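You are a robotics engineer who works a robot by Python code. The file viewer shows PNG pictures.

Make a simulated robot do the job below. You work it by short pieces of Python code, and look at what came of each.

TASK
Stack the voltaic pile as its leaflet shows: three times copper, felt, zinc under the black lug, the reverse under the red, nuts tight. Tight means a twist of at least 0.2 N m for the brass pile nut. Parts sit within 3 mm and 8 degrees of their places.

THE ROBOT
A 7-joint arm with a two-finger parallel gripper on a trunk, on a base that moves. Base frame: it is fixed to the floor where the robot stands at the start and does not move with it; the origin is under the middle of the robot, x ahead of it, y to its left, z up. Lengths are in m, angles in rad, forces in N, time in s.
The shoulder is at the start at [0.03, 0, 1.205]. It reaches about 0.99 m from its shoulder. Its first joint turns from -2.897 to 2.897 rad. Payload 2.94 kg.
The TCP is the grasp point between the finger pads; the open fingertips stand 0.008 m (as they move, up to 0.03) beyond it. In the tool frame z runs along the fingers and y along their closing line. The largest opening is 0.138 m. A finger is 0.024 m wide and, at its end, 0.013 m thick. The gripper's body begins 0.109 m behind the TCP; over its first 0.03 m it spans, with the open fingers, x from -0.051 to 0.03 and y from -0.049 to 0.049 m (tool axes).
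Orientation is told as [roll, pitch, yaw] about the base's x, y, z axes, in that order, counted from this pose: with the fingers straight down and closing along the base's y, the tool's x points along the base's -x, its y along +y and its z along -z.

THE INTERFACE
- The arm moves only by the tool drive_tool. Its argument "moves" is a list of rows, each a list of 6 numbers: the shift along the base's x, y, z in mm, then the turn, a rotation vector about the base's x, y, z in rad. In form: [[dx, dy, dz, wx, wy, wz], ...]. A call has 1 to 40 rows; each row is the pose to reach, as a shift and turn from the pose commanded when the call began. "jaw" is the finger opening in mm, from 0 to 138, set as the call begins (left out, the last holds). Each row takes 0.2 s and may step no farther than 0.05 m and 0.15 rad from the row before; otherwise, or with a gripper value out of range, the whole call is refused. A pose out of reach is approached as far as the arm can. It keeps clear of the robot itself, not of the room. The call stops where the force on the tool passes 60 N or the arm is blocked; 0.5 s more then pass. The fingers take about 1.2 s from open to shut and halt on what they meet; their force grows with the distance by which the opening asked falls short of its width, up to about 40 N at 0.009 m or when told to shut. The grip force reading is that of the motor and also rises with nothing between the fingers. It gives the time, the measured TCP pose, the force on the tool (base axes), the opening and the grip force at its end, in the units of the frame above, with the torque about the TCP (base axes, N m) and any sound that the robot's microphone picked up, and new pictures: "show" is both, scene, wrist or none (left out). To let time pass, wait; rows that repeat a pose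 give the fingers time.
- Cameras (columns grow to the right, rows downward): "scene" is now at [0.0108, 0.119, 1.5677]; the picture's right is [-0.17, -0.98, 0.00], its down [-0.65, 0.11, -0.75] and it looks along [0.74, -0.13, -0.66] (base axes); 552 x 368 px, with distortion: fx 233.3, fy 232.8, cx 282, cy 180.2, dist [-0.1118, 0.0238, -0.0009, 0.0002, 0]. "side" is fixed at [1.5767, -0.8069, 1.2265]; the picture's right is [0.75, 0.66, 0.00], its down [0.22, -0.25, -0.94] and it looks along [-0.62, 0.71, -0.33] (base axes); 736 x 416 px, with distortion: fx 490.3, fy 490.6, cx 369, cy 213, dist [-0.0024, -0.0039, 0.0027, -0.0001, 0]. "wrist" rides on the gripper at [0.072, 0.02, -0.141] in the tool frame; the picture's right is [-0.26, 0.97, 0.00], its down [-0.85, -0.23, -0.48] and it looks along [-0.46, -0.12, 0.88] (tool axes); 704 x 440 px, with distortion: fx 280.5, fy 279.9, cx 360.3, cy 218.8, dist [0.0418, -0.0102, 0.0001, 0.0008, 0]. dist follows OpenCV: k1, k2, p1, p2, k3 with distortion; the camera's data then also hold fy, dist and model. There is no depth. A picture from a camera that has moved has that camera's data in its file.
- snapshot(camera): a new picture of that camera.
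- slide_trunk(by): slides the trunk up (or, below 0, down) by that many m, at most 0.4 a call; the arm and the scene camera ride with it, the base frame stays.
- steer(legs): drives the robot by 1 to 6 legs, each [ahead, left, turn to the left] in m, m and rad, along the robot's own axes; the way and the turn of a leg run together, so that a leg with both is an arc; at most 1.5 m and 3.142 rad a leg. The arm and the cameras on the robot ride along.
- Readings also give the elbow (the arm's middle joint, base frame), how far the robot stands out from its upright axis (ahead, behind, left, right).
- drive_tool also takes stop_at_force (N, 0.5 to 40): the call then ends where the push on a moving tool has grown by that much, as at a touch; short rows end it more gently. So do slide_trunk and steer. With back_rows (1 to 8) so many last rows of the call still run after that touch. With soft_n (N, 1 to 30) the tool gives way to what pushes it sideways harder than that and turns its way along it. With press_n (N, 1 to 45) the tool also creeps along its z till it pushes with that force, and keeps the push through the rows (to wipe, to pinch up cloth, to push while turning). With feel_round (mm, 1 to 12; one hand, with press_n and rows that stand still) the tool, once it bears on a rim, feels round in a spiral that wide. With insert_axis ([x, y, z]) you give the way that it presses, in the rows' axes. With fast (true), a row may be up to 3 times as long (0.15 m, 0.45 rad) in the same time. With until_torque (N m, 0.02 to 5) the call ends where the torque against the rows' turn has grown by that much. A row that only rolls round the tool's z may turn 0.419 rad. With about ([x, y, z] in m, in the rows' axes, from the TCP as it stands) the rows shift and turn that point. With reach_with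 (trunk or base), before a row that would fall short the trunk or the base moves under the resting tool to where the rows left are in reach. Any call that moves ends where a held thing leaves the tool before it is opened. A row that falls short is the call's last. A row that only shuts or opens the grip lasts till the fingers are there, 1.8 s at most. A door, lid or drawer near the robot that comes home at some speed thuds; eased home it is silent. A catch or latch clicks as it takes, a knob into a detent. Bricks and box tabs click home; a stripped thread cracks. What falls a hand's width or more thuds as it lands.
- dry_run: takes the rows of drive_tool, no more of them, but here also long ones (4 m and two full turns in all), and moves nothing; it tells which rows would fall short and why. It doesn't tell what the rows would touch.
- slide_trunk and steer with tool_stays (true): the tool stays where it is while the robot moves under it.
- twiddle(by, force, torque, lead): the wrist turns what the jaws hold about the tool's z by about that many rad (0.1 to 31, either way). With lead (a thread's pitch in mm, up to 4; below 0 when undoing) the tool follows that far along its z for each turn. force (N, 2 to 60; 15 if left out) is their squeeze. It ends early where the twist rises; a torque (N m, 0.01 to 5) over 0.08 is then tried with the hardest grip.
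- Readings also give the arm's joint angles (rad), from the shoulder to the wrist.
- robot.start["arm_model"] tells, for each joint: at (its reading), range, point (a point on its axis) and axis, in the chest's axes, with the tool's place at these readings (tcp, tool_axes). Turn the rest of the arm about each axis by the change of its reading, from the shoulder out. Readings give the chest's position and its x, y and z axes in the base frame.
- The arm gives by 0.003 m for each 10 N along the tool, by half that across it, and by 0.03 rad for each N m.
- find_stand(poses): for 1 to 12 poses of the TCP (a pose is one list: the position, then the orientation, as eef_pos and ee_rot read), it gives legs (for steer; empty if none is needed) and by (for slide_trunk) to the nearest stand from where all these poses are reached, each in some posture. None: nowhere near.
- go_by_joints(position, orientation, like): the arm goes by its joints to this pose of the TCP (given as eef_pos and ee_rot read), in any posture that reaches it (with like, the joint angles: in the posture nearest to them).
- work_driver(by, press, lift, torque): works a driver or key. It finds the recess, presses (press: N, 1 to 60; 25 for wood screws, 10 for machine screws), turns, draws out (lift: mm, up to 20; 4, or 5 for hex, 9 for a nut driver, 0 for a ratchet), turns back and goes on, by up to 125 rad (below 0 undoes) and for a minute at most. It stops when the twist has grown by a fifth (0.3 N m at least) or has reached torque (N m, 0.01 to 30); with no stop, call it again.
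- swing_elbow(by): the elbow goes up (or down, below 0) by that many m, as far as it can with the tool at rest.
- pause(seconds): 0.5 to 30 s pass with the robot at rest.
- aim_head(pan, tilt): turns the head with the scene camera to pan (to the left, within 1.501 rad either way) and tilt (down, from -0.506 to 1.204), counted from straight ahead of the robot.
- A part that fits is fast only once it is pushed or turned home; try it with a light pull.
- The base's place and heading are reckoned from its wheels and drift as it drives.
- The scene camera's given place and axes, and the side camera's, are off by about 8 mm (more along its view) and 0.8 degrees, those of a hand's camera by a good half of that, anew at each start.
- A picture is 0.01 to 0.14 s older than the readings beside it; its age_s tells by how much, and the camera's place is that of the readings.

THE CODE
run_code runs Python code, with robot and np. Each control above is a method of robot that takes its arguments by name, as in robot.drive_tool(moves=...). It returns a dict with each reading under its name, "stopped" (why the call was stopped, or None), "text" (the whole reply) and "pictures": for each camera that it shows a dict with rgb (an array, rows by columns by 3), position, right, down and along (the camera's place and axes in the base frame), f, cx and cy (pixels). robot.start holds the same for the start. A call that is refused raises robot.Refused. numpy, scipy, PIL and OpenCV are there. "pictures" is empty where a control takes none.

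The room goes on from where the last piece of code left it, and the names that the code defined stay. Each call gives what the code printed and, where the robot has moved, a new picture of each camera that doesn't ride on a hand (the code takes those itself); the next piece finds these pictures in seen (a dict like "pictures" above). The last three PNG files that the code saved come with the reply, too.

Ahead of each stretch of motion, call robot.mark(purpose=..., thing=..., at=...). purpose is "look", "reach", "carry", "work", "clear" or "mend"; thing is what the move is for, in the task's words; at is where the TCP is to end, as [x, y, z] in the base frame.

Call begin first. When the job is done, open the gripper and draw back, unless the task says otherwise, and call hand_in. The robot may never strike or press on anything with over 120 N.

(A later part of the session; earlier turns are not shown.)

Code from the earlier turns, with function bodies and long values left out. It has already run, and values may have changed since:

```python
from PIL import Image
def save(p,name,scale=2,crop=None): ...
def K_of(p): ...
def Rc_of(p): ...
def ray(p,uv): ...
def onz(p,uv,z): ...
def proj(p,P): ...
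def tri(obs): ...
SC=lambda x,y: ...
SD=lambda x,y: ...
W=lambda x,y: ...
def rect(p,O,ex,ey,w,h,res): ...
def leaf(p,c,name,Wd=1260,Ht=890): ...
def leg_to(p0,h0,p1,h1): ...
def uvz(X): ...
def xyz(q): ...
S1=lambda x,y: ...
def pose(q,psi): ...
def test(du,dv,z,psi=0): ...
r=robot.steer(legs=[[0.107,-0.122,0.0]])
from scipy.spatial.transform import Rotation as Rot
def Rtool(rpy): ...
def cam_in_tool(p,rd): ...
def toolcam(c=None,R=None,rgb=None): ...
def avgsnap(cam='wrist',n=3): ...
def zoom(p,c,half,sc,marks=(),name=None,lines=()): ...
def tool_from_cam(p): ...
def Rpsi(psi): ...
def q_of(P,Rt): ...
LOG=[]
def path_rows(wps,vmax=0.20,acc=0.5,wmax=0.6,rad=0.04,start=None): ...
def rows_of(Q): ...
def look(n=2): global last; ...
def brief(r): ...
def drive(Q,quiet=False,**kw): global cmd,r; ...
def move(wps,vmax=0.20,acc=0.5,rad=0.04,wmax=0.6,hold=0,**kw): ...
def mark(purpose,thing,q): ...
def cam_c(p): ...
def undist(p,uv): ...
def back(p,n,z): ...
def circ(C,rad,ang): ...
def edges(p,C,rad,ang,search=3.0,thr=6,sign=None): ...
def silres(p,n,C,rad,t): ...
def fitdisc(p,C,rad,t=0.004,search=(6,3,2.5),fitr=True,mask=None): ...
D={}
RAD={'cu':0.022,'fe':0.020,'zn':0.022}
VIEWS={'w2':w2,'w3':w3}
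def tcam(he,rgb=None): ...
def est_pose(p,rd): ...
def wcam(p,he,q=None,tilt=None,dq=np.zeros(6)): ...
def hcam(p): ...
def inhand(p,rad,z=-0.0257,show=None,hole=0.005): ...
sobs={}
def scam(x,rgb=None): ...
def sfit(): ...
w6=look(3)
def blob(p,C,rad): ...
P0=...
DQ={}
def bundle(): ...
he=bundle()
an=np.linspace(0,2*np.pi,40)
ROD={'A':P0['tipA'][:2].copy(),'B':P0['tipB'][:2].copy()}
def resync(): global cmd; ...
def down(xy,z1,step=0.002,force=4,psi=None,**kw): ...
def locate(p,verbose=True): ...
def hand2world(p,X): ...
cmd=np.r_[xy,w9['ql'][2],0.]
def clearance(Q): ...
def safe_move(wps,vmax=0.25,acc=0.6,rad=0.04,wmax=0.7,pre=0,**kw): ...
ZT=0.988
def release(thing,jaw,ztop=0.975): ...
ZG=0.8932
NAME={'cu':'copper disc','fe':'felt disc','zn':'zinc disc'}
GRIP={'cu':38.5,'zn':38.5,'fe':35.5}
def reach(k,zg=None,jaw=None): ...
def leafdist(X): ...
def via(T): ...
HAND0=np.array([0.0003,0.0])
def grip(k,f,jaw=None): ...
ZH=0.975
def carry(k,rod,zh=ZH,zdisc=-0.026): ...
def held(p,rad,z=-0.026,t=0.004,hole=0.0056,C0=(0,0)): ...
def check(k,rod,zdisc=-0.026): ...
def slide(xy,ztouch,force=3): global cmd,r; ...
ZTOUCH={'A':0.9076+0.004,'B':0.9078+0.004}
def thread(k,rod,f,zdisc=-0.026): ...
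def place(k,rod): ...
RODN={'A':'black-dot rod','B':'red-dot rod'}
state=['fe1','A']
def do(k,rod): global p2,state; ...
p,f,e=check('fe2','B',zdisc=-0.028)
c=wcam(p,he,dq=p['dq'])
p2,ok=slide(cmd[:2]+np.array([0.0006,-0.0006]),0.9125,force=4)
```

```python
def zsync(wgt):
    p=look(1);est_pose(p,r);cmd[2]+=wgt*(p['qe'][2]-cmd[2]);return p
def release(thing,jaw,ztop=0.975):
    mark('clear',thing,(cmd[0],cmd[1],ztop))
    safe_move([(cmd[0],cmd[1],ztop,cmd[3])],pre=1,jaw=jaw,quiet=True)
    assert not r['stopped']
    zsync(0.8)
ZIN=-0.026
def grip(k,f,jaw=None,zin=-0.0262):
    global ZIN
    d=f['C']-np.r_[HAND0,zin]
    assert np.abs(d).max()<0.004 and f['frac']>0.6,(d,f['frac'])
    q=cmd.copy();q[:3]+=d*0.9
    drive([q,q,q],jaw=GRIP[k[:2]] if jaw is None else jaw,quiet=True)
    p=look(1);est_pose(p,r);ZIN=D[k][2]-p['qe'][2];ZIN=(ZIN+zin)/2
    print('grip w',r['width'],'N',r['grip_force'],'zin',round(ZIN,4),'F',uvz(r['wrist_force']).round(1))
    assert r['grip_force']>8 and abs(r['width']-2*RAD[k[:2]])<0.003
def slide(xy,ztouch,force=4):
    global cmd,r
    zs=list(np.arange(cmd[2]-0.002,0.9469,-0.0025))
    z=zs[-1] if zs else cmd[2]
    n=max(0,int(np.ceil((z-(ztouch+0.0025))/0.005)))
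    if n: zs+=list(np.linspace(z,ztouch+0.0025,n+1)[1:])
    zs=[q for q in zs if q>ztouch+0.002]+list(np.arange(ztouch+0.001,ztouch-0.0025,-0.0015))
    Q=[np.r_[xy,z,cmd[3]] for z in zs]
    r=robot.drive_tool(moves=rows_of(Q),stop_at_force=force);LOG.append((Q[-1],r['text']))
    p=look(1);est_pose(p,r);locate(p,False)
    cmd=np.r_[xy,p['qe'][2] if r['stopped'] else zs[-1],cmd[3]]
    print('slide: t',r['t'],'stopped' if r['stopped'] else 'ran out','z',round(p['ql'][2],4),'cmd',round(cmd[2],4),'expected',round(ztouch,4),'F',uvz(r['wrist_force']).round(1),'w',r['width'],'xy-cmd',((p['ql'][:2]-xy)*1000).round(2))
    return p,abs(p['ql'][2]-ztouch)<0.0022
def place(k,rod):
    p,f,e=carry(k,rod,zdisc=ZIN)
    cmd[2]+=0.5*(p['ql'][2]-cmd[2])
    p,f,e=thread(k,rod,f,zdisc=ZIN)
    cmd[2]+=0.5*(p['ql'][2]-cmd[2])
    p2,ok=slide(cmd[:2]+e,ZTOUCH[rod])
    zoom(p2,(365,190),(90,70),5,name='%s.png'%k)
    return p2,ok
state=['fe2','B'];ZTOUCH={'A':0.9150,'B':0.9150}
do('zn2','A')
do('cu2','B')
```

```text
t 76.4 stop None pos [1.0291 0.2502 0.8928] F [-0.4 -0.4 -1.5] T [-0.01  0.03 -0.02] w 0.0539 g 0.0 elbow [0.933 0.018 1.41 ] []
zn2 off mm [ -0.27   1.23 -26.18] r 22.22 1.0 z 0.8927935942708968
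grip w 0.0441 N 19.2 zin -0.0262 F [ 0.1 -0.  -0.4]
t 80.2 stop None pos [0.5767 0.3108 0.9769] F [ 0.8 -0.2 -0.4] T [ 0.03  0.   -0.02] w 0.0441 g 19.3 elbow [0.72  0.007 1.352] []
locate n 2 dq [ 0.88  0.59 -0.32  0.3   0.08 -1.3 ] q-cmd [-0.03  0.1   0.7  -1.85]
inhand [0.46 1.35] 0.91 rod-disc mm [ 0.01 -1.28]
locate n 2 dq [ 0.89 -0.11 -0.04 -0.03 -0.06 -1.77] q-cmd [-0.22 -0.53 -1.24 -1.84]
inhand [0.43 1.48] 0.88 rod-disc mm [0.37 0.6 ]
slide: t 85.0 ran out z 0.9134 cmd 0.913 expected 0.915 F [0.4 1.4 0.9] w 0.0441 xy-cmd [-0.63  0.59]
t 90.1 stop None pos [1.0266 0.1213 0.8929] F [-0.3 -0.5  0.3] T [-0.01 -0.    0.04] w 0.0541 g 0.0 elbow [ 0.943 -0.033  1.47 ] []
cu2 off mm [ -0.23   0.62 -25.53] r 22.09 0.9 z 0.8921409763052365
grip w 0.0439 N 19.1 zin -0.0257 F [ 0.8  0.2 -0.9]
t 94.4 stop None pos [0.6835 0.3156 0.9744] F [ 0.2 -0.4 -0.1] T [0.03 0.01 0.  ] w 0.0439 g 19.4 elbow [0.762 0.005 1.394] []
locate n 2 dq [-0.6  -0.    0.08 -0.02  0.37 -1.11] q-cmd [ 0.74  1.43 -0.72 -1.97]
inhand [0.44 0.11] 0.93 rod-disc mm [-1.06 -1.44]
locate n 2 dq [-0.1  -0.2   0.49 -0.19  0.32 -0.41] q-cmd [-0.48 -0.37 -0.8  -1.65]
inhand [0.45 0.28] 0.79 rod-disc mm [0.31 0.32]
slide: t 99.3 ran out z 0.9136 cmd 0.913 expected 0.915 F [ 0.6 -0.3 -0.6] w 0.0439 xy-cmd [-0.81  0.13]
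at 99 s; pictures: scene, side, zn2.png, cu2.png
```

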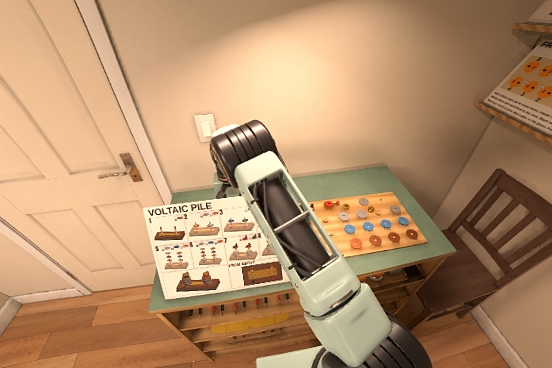

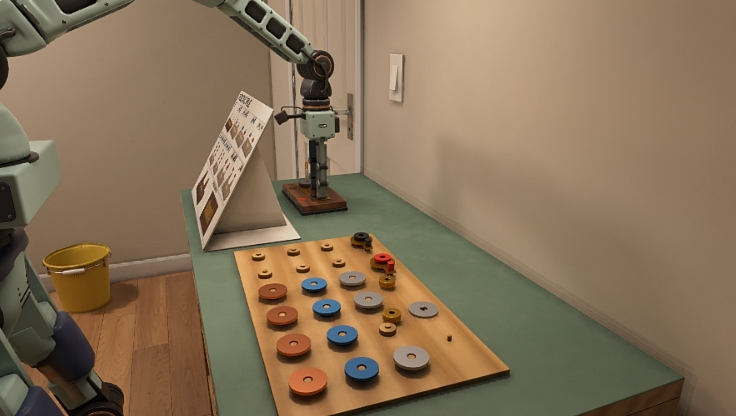

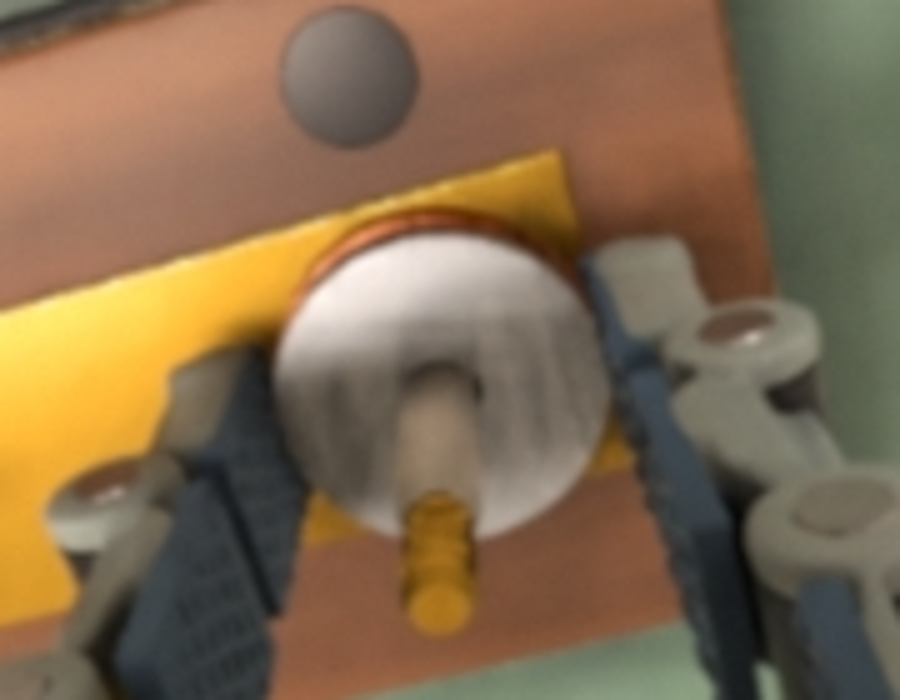

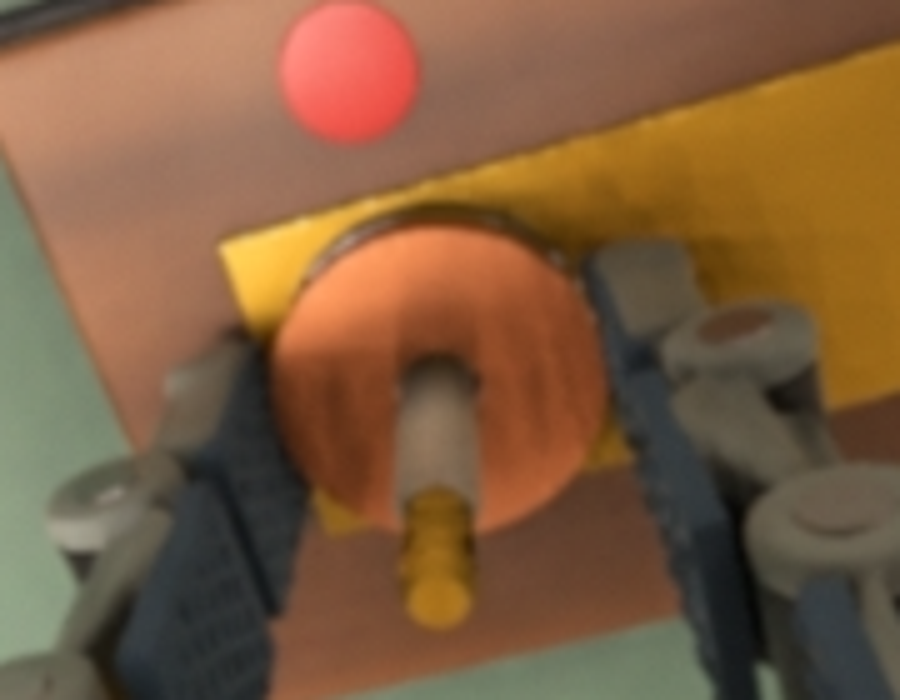

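```python
def slide(xy,ztouch,force=4,over=0.0032):
    global cmd,r
    zs=list(np.arange(cmd[2]-0.002,0.9469,-0.0025))
    z=zs[-1] if zs else cmd[2]
    n=max(0,int(np.ceil((z-(ztouch+0.0025))/0.005)))
    if n and z>ztouch+0.0025: zs+=list(np.linspace(z,ztouch+0.0025,n+1)[1:])
    zs=[q for q in zs if q>ztouch+0.002]+list(np.arange(ztouch+0.001,ztouch-over,-0.0014))
    Q=[np.r_[xy,z,cmd[3]] for z in zs]
    r=robot.drive_tool(moves=rows_of(Q),stop_at_force=force);LOG.append((Q[-1],r['text']))
    p=look(1);est_pose(p,r);locate(p,False)
    cmd=np.r_[xy,p['qe'][2] if r['stopped'] else zs[-1],cmd[3]]
    print('slide: t',r['t'],'stopped' if r['stopped'] else 'ran out','z',round(p['ql'][2],4),'cmd',round(cmd[2],4),'expected',round(ztouch,4),'F',uvz(r['wrist_force']).round(1),'w',r['width'],'xy-cmd',((p['ql'][:2]-xy)*1000).round(2))
    return p,-0.004<p['ql'][2]-ztouch<0.0025
OFF={'A':np.array([-0.0002,0.0001]),'B':np.array([-0.0005,-0.0001])}
ZTOUCH={'A':0.916,'B':0.916}
do('cu3','A')
do('zn3','B')
```

```text
t 104.1 stop None pos [1.102  0.1184 0.8923] F [0.4 0.5 0.3] T [ 0.04 -0.01  0.01] w 0.0542 g 0.2 elbow [ 0.983 -0.038  1.458] []
cu3 off mm [  1.57   2.05 -25.59] r 22.03 0.83 z 0.8921993574356546
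grip w 0.0439 N 19.3 zin -0.0266 F [-1.  -0.4  0.3]
t 108.9 stop None pos [0.5764 0.3104 0.9738] F [-0.8  0.  -1.4] T [0.03 0.   0.  ] w 0.0439 g 19.3 elbow [0.715 0.006 1.349] []
locate n 2 dq [-0.11  0.84  0.13  0.3   0.11 -1.3 ] q-cmd [-2.48 -0.23 -1.28 -2.28]
inhand [ 0.21 -0.29] 0.88 rod-disc mm [2.36 0.62]
locate n 2 dq [ 0.22  0.38  0.03  0.13 -0.02 -0.47] q-cmd [-0.18  0.05  0.8  -0.76]
inhand [ 0.41 -0.1 ] 0.71 rod-disc mm [-0.19 -0.15]
slide: t 114.0 stopped z 0.9186 cmd 0.9185 expected 0.916 F [0.4 0.5 1. ] w 0.0439 xy-cmd [-0.37  0.1 ]
Traceback (most recent call last):
  File "code36", line 17, in <module>
    do('cu3','A')
    ~~^^^^^^^^^^^
  File "code32", line 12, in do
    assert ok
           ^^
AssertionError
at 114 s; pictures: scene, side, cu3.png
```

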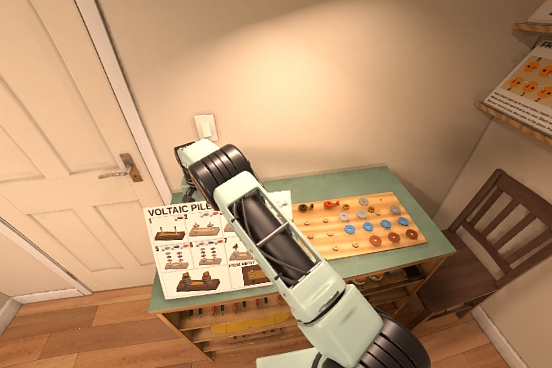

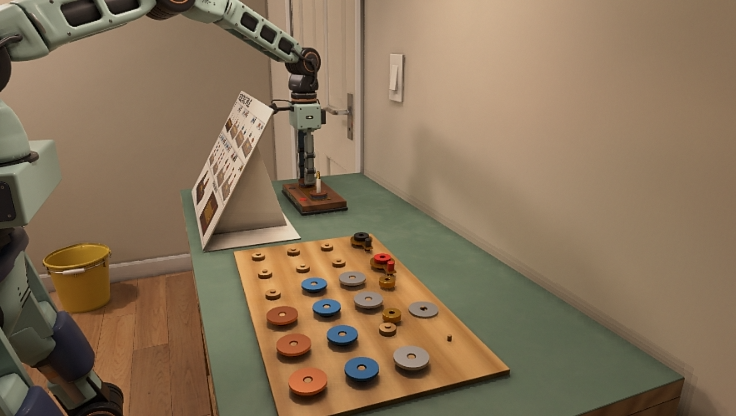

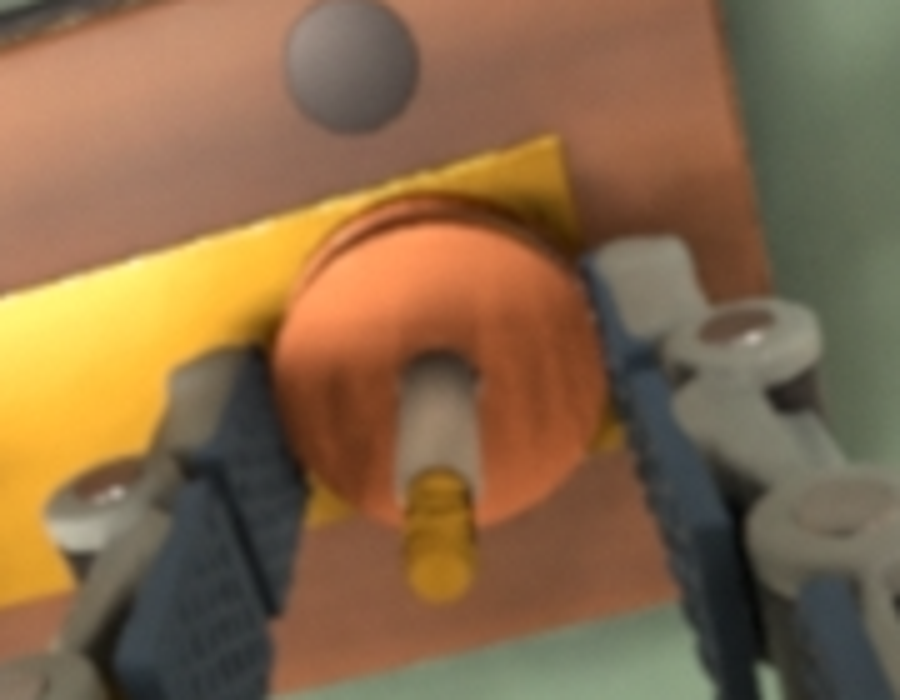

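```python
THK={'cu':0.004,'zn':0.004,'fe':0.003}
TOP={'A':0.877+0.015,'B':0.877+0.011}
def do(k,rod,zg=None):
    global state,p2
    release(NAME[state[0][:2]]+' on the '+RODN[state[1]],54)
    p,f=reach(k,zg)
    grip(k,f)
    ZTOUCH[rod]=TOP[rod]+0.0303
    p2,ok=place(k,rod);state=[k,rod]
    TOP[rod]+=THK[k[:2]]
    assert ok
do('zn3','B')
do('fe3','A')
do('fe4','B')
```

```text
t 119.2 stop None pos [1.1055 0.2486 0.8916] F [-0.4 -0.  -0.1] T [ 0.01 -0.   -0.03] w 0.0539 g 0.0 elbow [0.982 0.017 1.399] []
zn3 off mm [  0.33   1.18 -25.13] r 22.16 0.98 z 0.892133231353486
grip w 0.044 N 19.1 zin -0.0265 F [0.4 0.2 1. ]
t 123.0 stop None pos [0.6828 0.3139 0.9749] F [-0.3  0.1 -0.6] T [ 0.01 -0.    0.01] w 0.044 g 18.9 elbow [0.763 0.005 1.396] []
locate n 2 dq [-0.01  0.29  0.3   0.04  0.18 -0.54] q-cmd [ 0.54 -0.05 -0.12 -1.31]
inhand [0.49 0.88] 0.89 rod-disc mm [-1.17 -0.95]
locate n 2 dq [ 0.01  0.28 -0.08  0.12  0.02 -0.77] q-cmd [-0.12  0.06 -0.22 -1.15]
inhand [0.49 0.97] 0.84 rod-disc mm [-0.31 -0.24]
slide: t 128.1 stopped z 0.9192 cmd 0.9192 expected 0.9183 F [0.4 0.5 1.3] w 0.044 xy-cmd [0.07 0.54]
t 133.0 stop None pos [1.1042 0.1857 0.8938] F [-0.2  1.1  0. ] T [-0.01  0.03  0.01] w 0.0539 g 0.1 elbow [ 0.982 -0.01   1.429] []
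fe3 off mm [  1.69  -0.7  -26.53] r 20.48 1.0 z 0.8931428894209038
grip w 0.0408 N 19.4 zin -0.0265 F [ 0.2 -0.6 -0.9]
t 137.5 stop None pos [0.5775 0.3116 0.9758] F [0.3 0.1 1. ] T [ 0.01  0.04 -0.01] w 0.04 g 15.6 elbow [0.724 0.009 1.35 ] []
locate n 2 dq [ 0.91  0.6  -0.46  0.33  0.11 -0.64] q-cmd [-0.25  0.31 -0.1  -0.84]
inhand [0.53 1.54] 0.95 rod-disc mm [-0.13 -1.79]
locate n 2 dq [ 0.2   0.58 -0.36  0.27  0.32 -0.79] q-cmd [-0.08 -0.3  -0.17 -0.44]
inhand [0.62 1.57] 0.82 rod-disc mm [-0.18  0.36]
slide: t 142.6 stopped z 0.9234 cmd 0.9236 expected 0.9223 F [0.1 0.6 0. ] w 0.04 xy-cmd [0.23 0.43]
t 147.9 stop None pos [1.1787 0.1825 0.892 ] F [-0.3 -0.4 -0.7] T [ 0.01 -0.   -0.02] w 0.054 g 0.1 elbow [ 1.026 -0.009  1.412] []
fe4 off mm [  1.48   0.54 -24.15] r 20.37 1.0 z 0.8907648324887871
grip w 0.0407 N 19.3 zin -0.0269 F [-0.2 -0.2 -1. ]
t 151.9 stop None pos [0.6817 0.3148 0.9735] F [0.6 0.1 0.6] T [ 0.06 -0.04  0.01] w 0.0407 g 19.4 elbow [0.766 0.005 1.391] []
locate n 2 dq [ 0.05 -0.7   0.54 -0.4   0.37 -1.22] q-cmd [-0.87  0.06 -1.98 -0.09]
inhand [0.2 0.8] 0.86 rod-disc mm [ 0.53 -0.99]
locate n 2 dq [-1.08 -0.16  0.5  -0.17  0.73 -1.08] q-cmd [-0.87 -0.07 -0.44 -0.27]
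inhand [0.26 0.79] 0.8 rod-disc mm [ 0.36 -0.02]
slide: t 156.7 stopped z 0.9234 cmd 0.9226 expected 0.9223 F [-0.1  0.7  1.4] w 0.0407 xy-cmd [-0.48 -0.21]
at 157 s; pictures: scene, side, zn3.png, fe3.png, fe4.png
```

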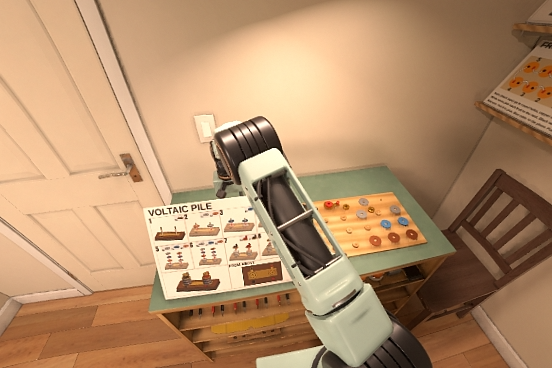

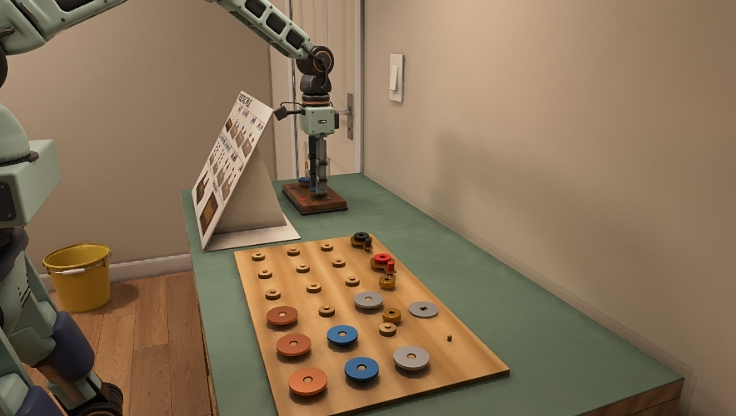

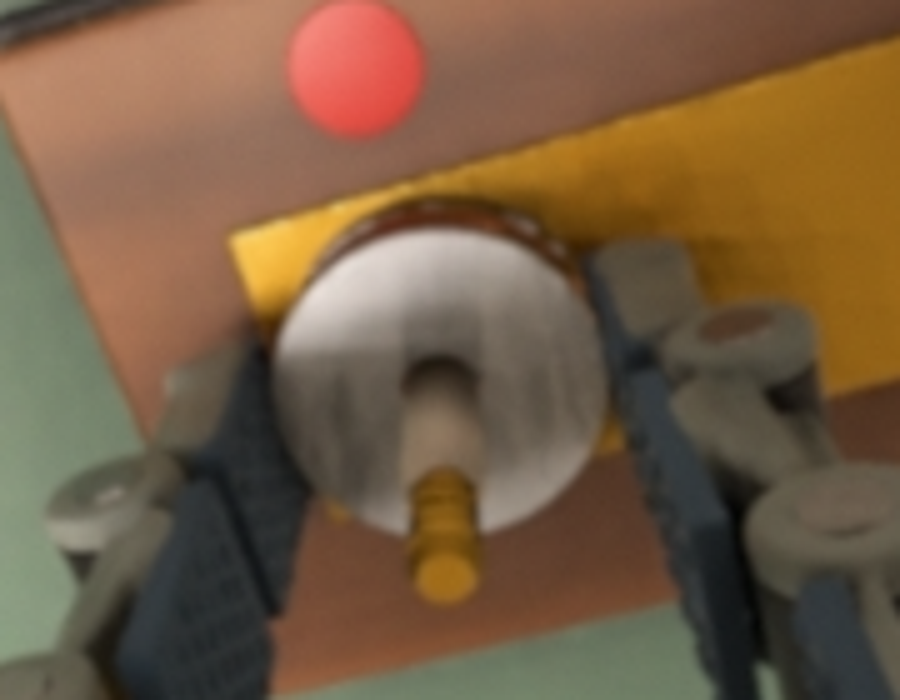

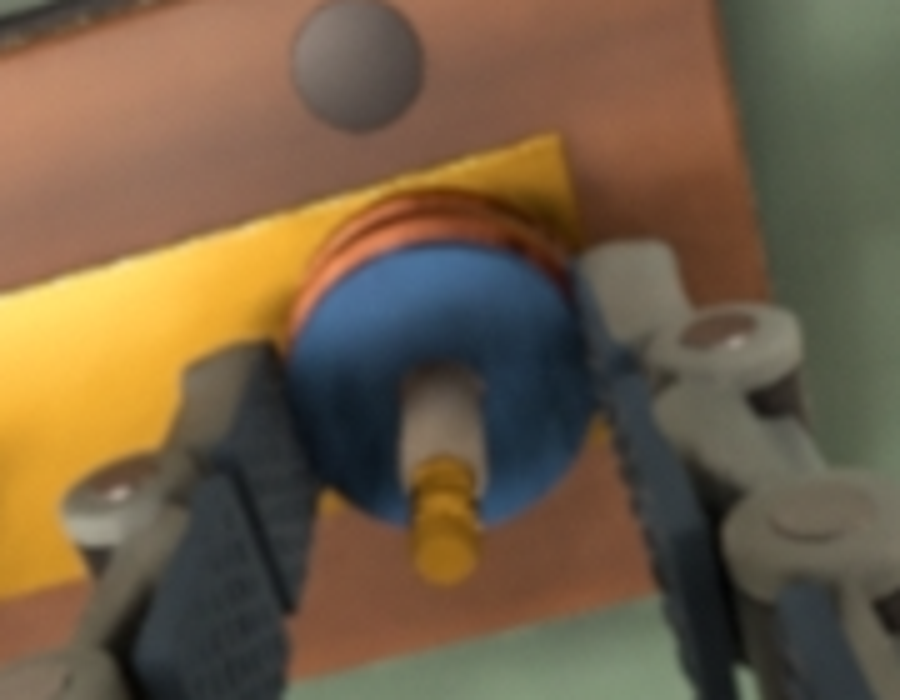

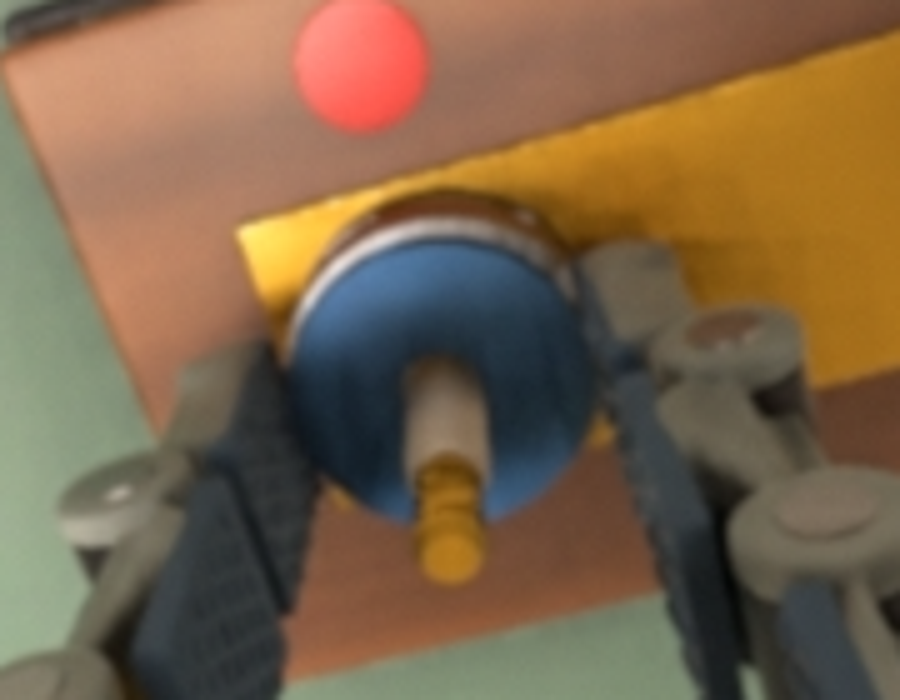

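```python
sdn=avgsnap('side',4)
for k in list(sobs):
    if k in D: sobs[k]=(D[k],sobs[k][1])
sobs['tipA']=(P0['tipA'],np.array(SD(409,277)));sobs['tipB']=(P0['tipB'],np.array((273+632/14-.5,150+297/14-.5)))
sx=sfit();S=scam(sx,sdn['rgb'])
CW={v:wcam(VIEWS[v],he,dq=DQ[v]) for v in VIEWS}
Z7=lambda x,y:(275+x/7-.5,220+y/7-.5)
print('nut2',*tri([(S,Z7(817,647)),(CW['w3'],W(421,555)),(CW['w4'],W(298,728))]))
print('nut1',*tri([(S,Z7(785,413)),(CW['w6'],W(28,456))]))
print('stray',*tri([(S,Z7(1038,621)),(CW['w3'],W(467,598)),(CW['w4'],W(373,770))]))
print('black lug',*tri([(S,Z7(603,104)),(CW['w3'],W(796,543)),(CW['w6'],W(355,416)),(CW['w7'],W(105,488))]))
print('red lug',*tri([(S,Z7(752,257)),(CW['w3'],W(654,573)),(CW['w6'],W(160,463))]))
print('black post',*tri([(S,Z7(651,135)),(CW['w6'],W(280,436)),(CW['w7'],W(31,508))]))
print('red post',*tri([(S,Z7(810,297)),(CW['w6'],W(88,483))]))
print('tray FR',*tri([(S,SD(1018,900)),(CW['w3'],W(319,661)),(CW['w4'],W(187,836))]))
a=rect(CW['w3'],(1.12,0.35,0.864),(1,0,0),(0,-1,0),0.2,0.15,0.00025);b=rect(CW['w4'],(1.12,0.35,0.864),(1,0,0),(0,-1,0),0.2,0.15,0.00025)
Image.fromarray(np.hstack([a,b])).save('a.png')
zoom(sdn,(380,270),(50,50),12,name='b.png')
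zoom(w6,(110,220),(110,45),7,name='c.png');
```

```text
[ 0.0181  0.0062 -0.0001  0.0047  0.0064  0.0048] [-0.4 -0.6 -0.3 -0.1  0.1  0.   0.1 -0.7  0.3  0.   0.   0.3  0.3  0.6 -0.3  0.4 -0.1  1.3  0.5  0.7  0.4  0.8 -0.5 -0.3 -0.8 -0.9 -0.1 -1.2 -0.2
 -0.7  0.9  0.3 -0.   0.2  0.3  0.2]
nut2 [1.2319 0.2631 0.867 ] [0.0007, 0.0007, 0.0002]
nut1 [1.1343 0.2996 0.868 ] [0.0007, 0.0007]
stray [1.2251 0.3178 0.8585] [0.0001, 0.0005, 0.0006]
black lug [0.9543 0.3213 0.8745] [0.0005, 0.0013, 0.0008, 0.001]
red lug [1.0646 0.32   0.8745] [0.0002, 0.0001, 0.0001]
black post [0.9918 0.3208 0.8799] [0.0005, 0.0008, 0.0006]
red post [1.1016 0.3193 0.8796] [0.0002, 0.0002]
tray FR [1.3849 0.3528 0.8537] [0.0008, 0.0008, 0.0006]
at 157 s; pictures: a.png, b.png, c.png
```

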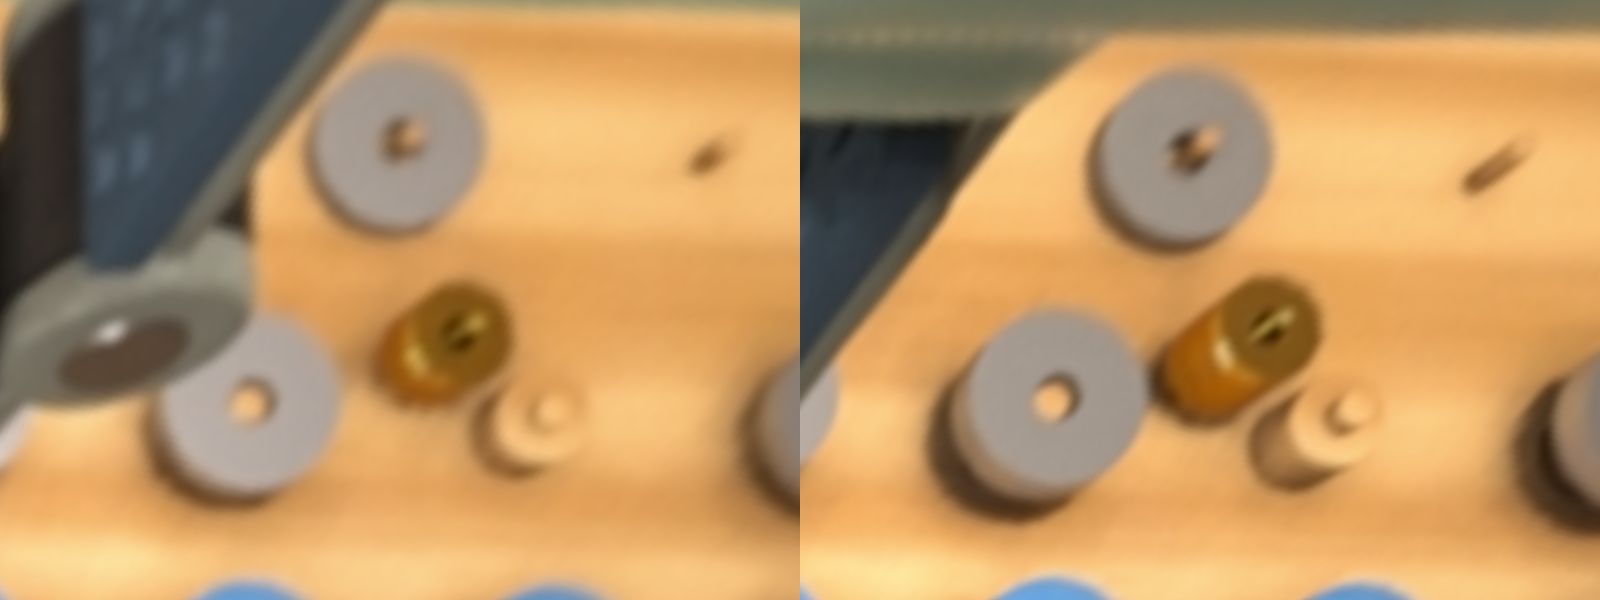

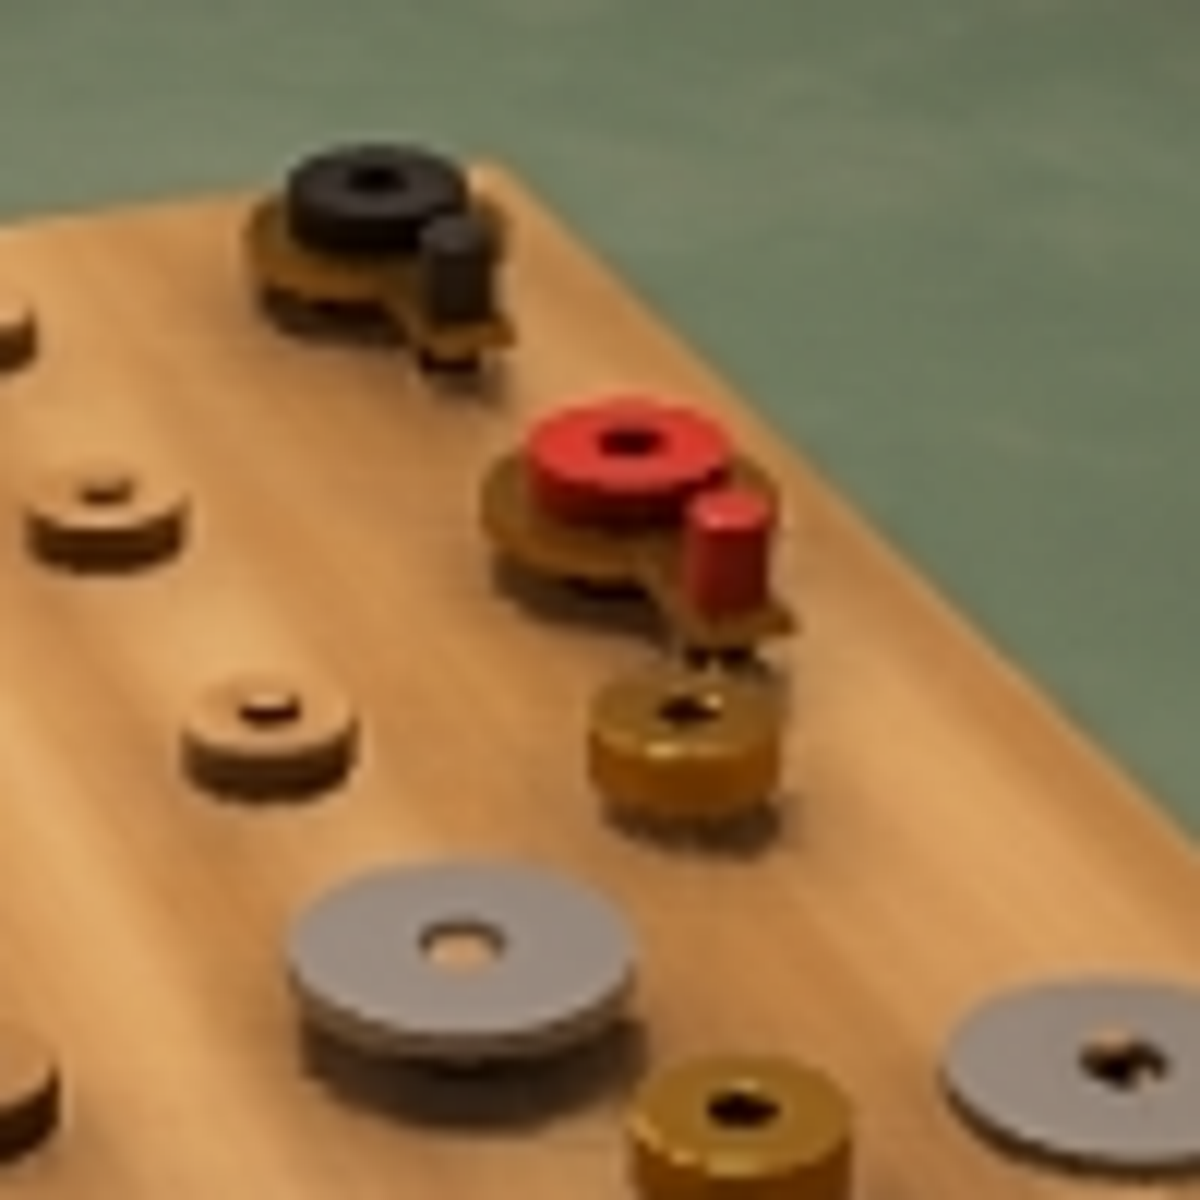

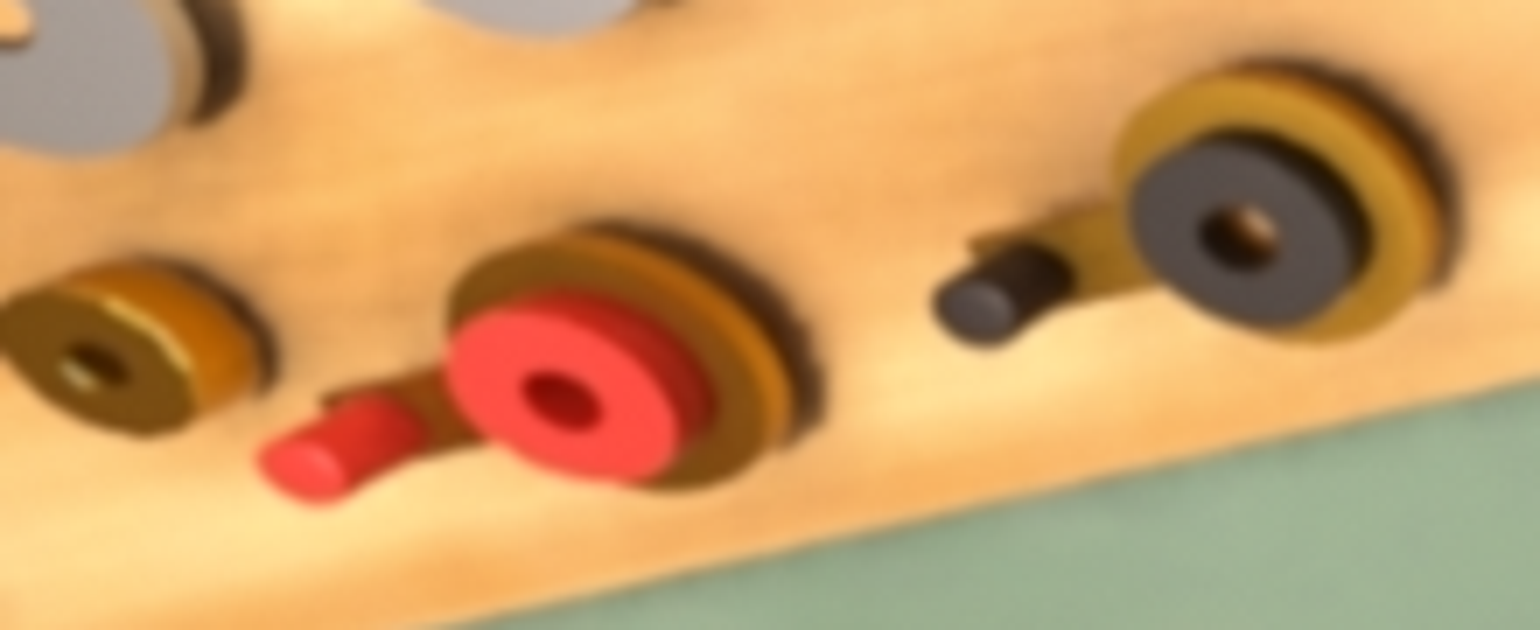

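```python
PSI={'zn4':-0.5}
def reach(k,zg=None,jaw=None):
    psi=PSI.get(k,0.);T=D[k][:2];zg=ZG if zg is None else zg
    mark('reach',NAME[k[:2]],(*T,zg))
    w,rd=via(T);w=[list(x) for x in w];w[-1][3]=psi
    if len(w)>1: w[0][3]=psi*0.4
    kw={} if jaw is None else dict(jaw=jaw)
    safe_move([(cmd[0],cmd[1],ZT,cmd[3])]+w+[(*T,zg,psi)],rad=[0.013]+rd,**kw)
    assert not r['stopped']
    p=look(2);est_pose(p,r)
    f=fitdisc(hcam(p),(0,0,D[k][2]-p['qe'][2]),RAD[k[:2]]+(0.0005 if k[:2]=='fe' else 0),search=(5,3,2),mask=lambda a:(np.abs(np.cos(a))<0.95))
    print(k,'off mm',(f['C']*1000).round(2),'r',round(f['r']*1000,2),round(f['frac'],2),'z',round(p['qe'][2],4))
    return p,f
def grip(k,f,jaw=None,zin=-0.0262):
    global ZIN
    d=f['C']-np.r_[HAND0,zin]
    assert np.abs(d).max()<0.004 and f['frac']>0.6,(d,f['frac'])
    q=cmd.copy();q[:3]+=Rot.from_euler('z',cmd[3]).apply(d)*0.7
    drive([q,q,q],jaw=GRIP[k[:2]] if jaw is None else jaw,quiet=True)
    p=look(1);est_pose(p,r);ZIN=D[k][2]-p['qe'][2];ZIN=0.7*ZIN+0.3*zin
    print('grip w',r['width'],'N',r['grip_force'],'zin',round(ZIN,4),'F',uvz(r['wrist_force']).round(1))
    assert r['grip_force']>8 and abs(r['width']-2*RAD[k[:2]])<0.003
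def carry(k,rod,zh=ZH,zdisc=-0.026):
    T=ROD[rod]-HAND0-OFF[rod]
    mark('carry',NAME[k[:2]]+' to the rod at the '+('black' if rod=='A' else 'red')+' dot',(*T,TOP[rod]+0.0305))
    w,rd=via(cmd[:2]);w=[list(x) for x in w];w[-1][3]=cmd[3]
    if len(w)>1: w[0][3]=cmd[3]*0.4
    safe_move(w[::-1]+[(*T,ZT+0.003,0),(*T,zh,0)],rad=rd[::-1]+[0.014])
    assert not r['stopped']
    return check(k,rod,zdisc)
TOP={'A':0.8957,'B':0.8957}
do('zn4','A')
do('cu4','B')
```

```text
t 161.4 stop None pos [1.1802 0.2478 0.8937] F [ 0.1 -0.2 -0.1] T [-0.01  0.03  0.01] w 0.0542 g 0.2 elbow [1.007 0.025 1.374] []
zn4 off mm [  1.09   1.35 -26.65] r 22.21 1.0 z 0.8937
grip w 0.0409 N 9.0 zin -0.0269 F [0.2 0.4 0.6]
Traceback (most recent call last):
  File "code39", line 33, in <module>
    do('zn4','A')
    ~~^^^^^^^^^^^
  File "code37", line 8, in do
    grip(k,f)
    ~~~~^^^^^
  File "code39", line 23, in grip
    assert r['grip_force']>8 and abs(r['width']-2*RAD[k[:2]])<0.003
           ^^^^^^^^^^^^^^^^^^^^^^^^^^^^^^^^^^^^^^^^^^^^^^^^^^^^^^^^
AssertionError
at 162 s; pictures: scene, side
```

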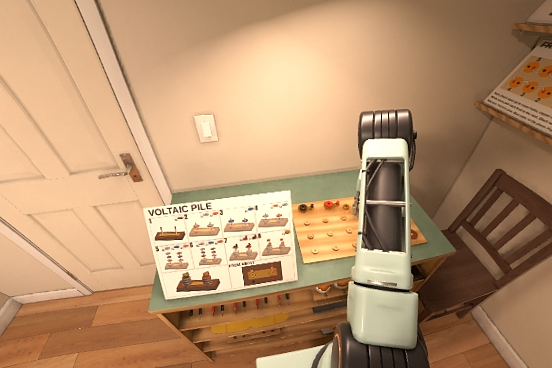

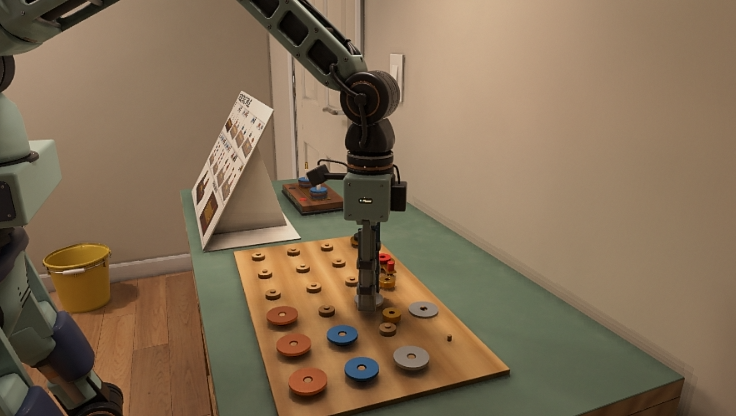

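```python
p=look(3);est_pose(p,r);print(r['text'])
h=held(p,0.0221,z=ZIN);print(h['C'],h['frac'])
zoom(p,(365,205),(80,55),8,name='a.png',lines=[h['e']])
sd=avgsnap('side',3);zoom(sd,(370,295),(35,30),16,name='b.png');
```

```text
t: 162.1
eef_pos: [1.1642, -0.3182, 0.8946]
ee_rot: [-0.003, 0.0, 0.599]
wrist_force: [0.4, 0.3, 0.6]
mean force: [-0.05, 0.14, 0.32]
torque: [0.01, 0.0, 0.0]
width: 0.0409
grip_force: 9.0
joint angles: [0.339, 1.0, -0.265, 1.33, 0.295, 0.85, -0.187]
elbow: [0.9073, -0.4385, 1.3735]
joints allow a turn about the tool's z of: [3.665, -3.491]
trunk travel left (down, up): [-0.427, 0.027]
robot x, y, heading: [0.6525, -0.6783, 1.094]
stands out: [0.61, 0.283, 0.283, 0.343]
chest position: [0.6532, -0.68, 1.2066]
chest axes: [[0.4595, 0.8882, 0.0], [-0.8882, 0.4595, 0.0], [0.0, 0.0, 1.0]]
head pan, tilt: [-0.175, 0.716]
[ 0.0004  0.0008 -0.0269] 1.0
at 162 s; pictures: a.png, b.png
```

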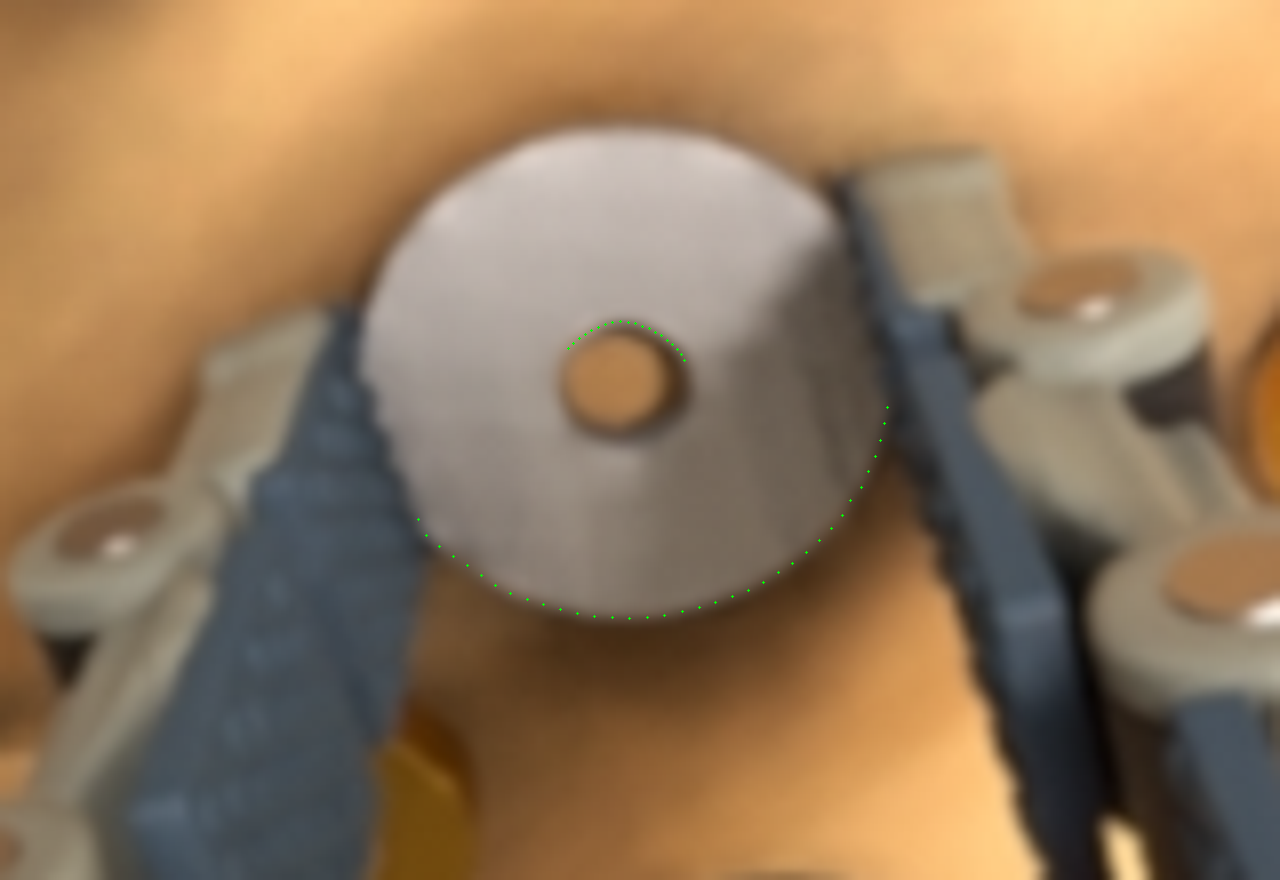

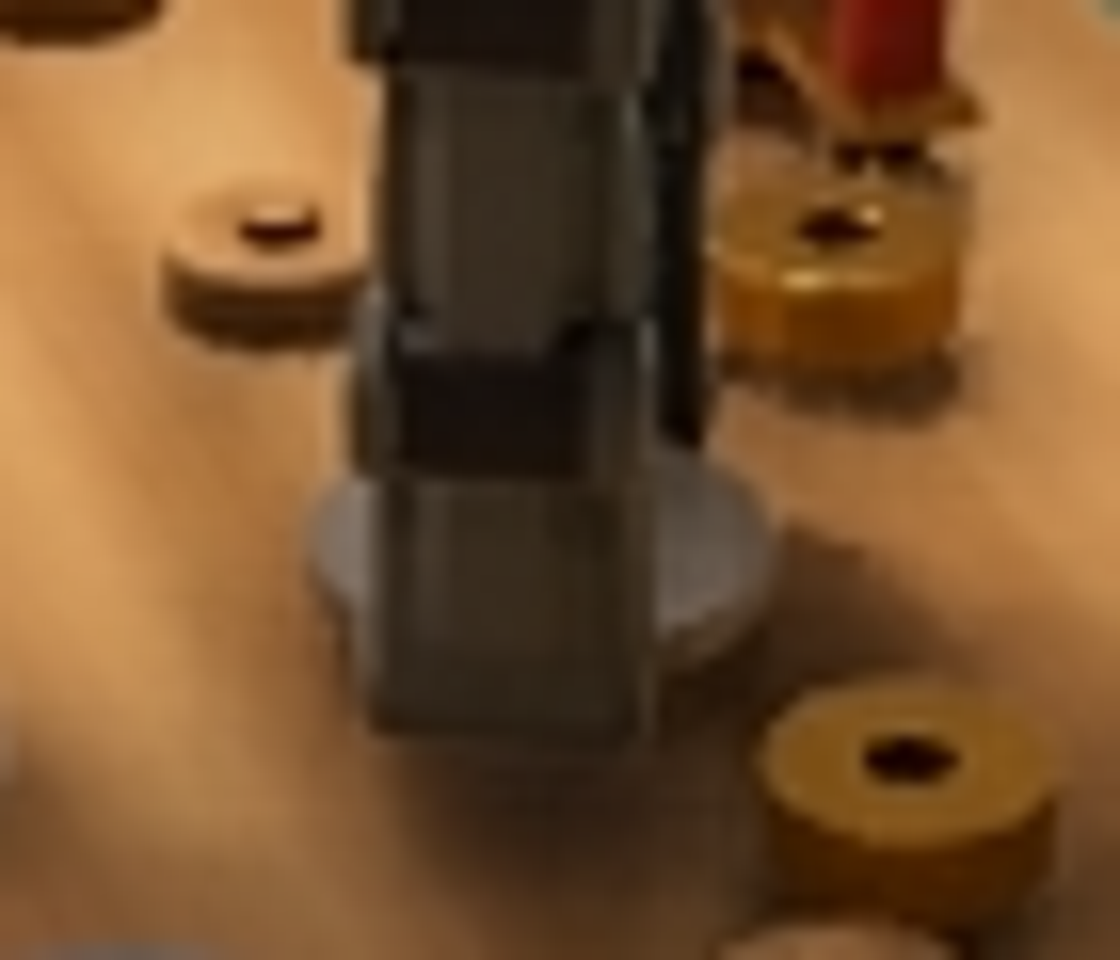

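```python
r=robot.pause(seconds=0.5);brief(r)
p=look(2);est_pose(p,r)
zoom(p,(365,205),(80,55),8,name='a.png');
```

```text
t 162.6 stop None pos [1.1808 0.2494 0.8946] F [ 1.  -0.7 -0.9] T [ 0.01 -0.   -0.02] w 0.0409 g 9.0 elbow [1.007 0.025 1.374] ['mean force: [-0.12, 0.16, 0.56]']
at 163 s; pictures: scene, side, a.png
```

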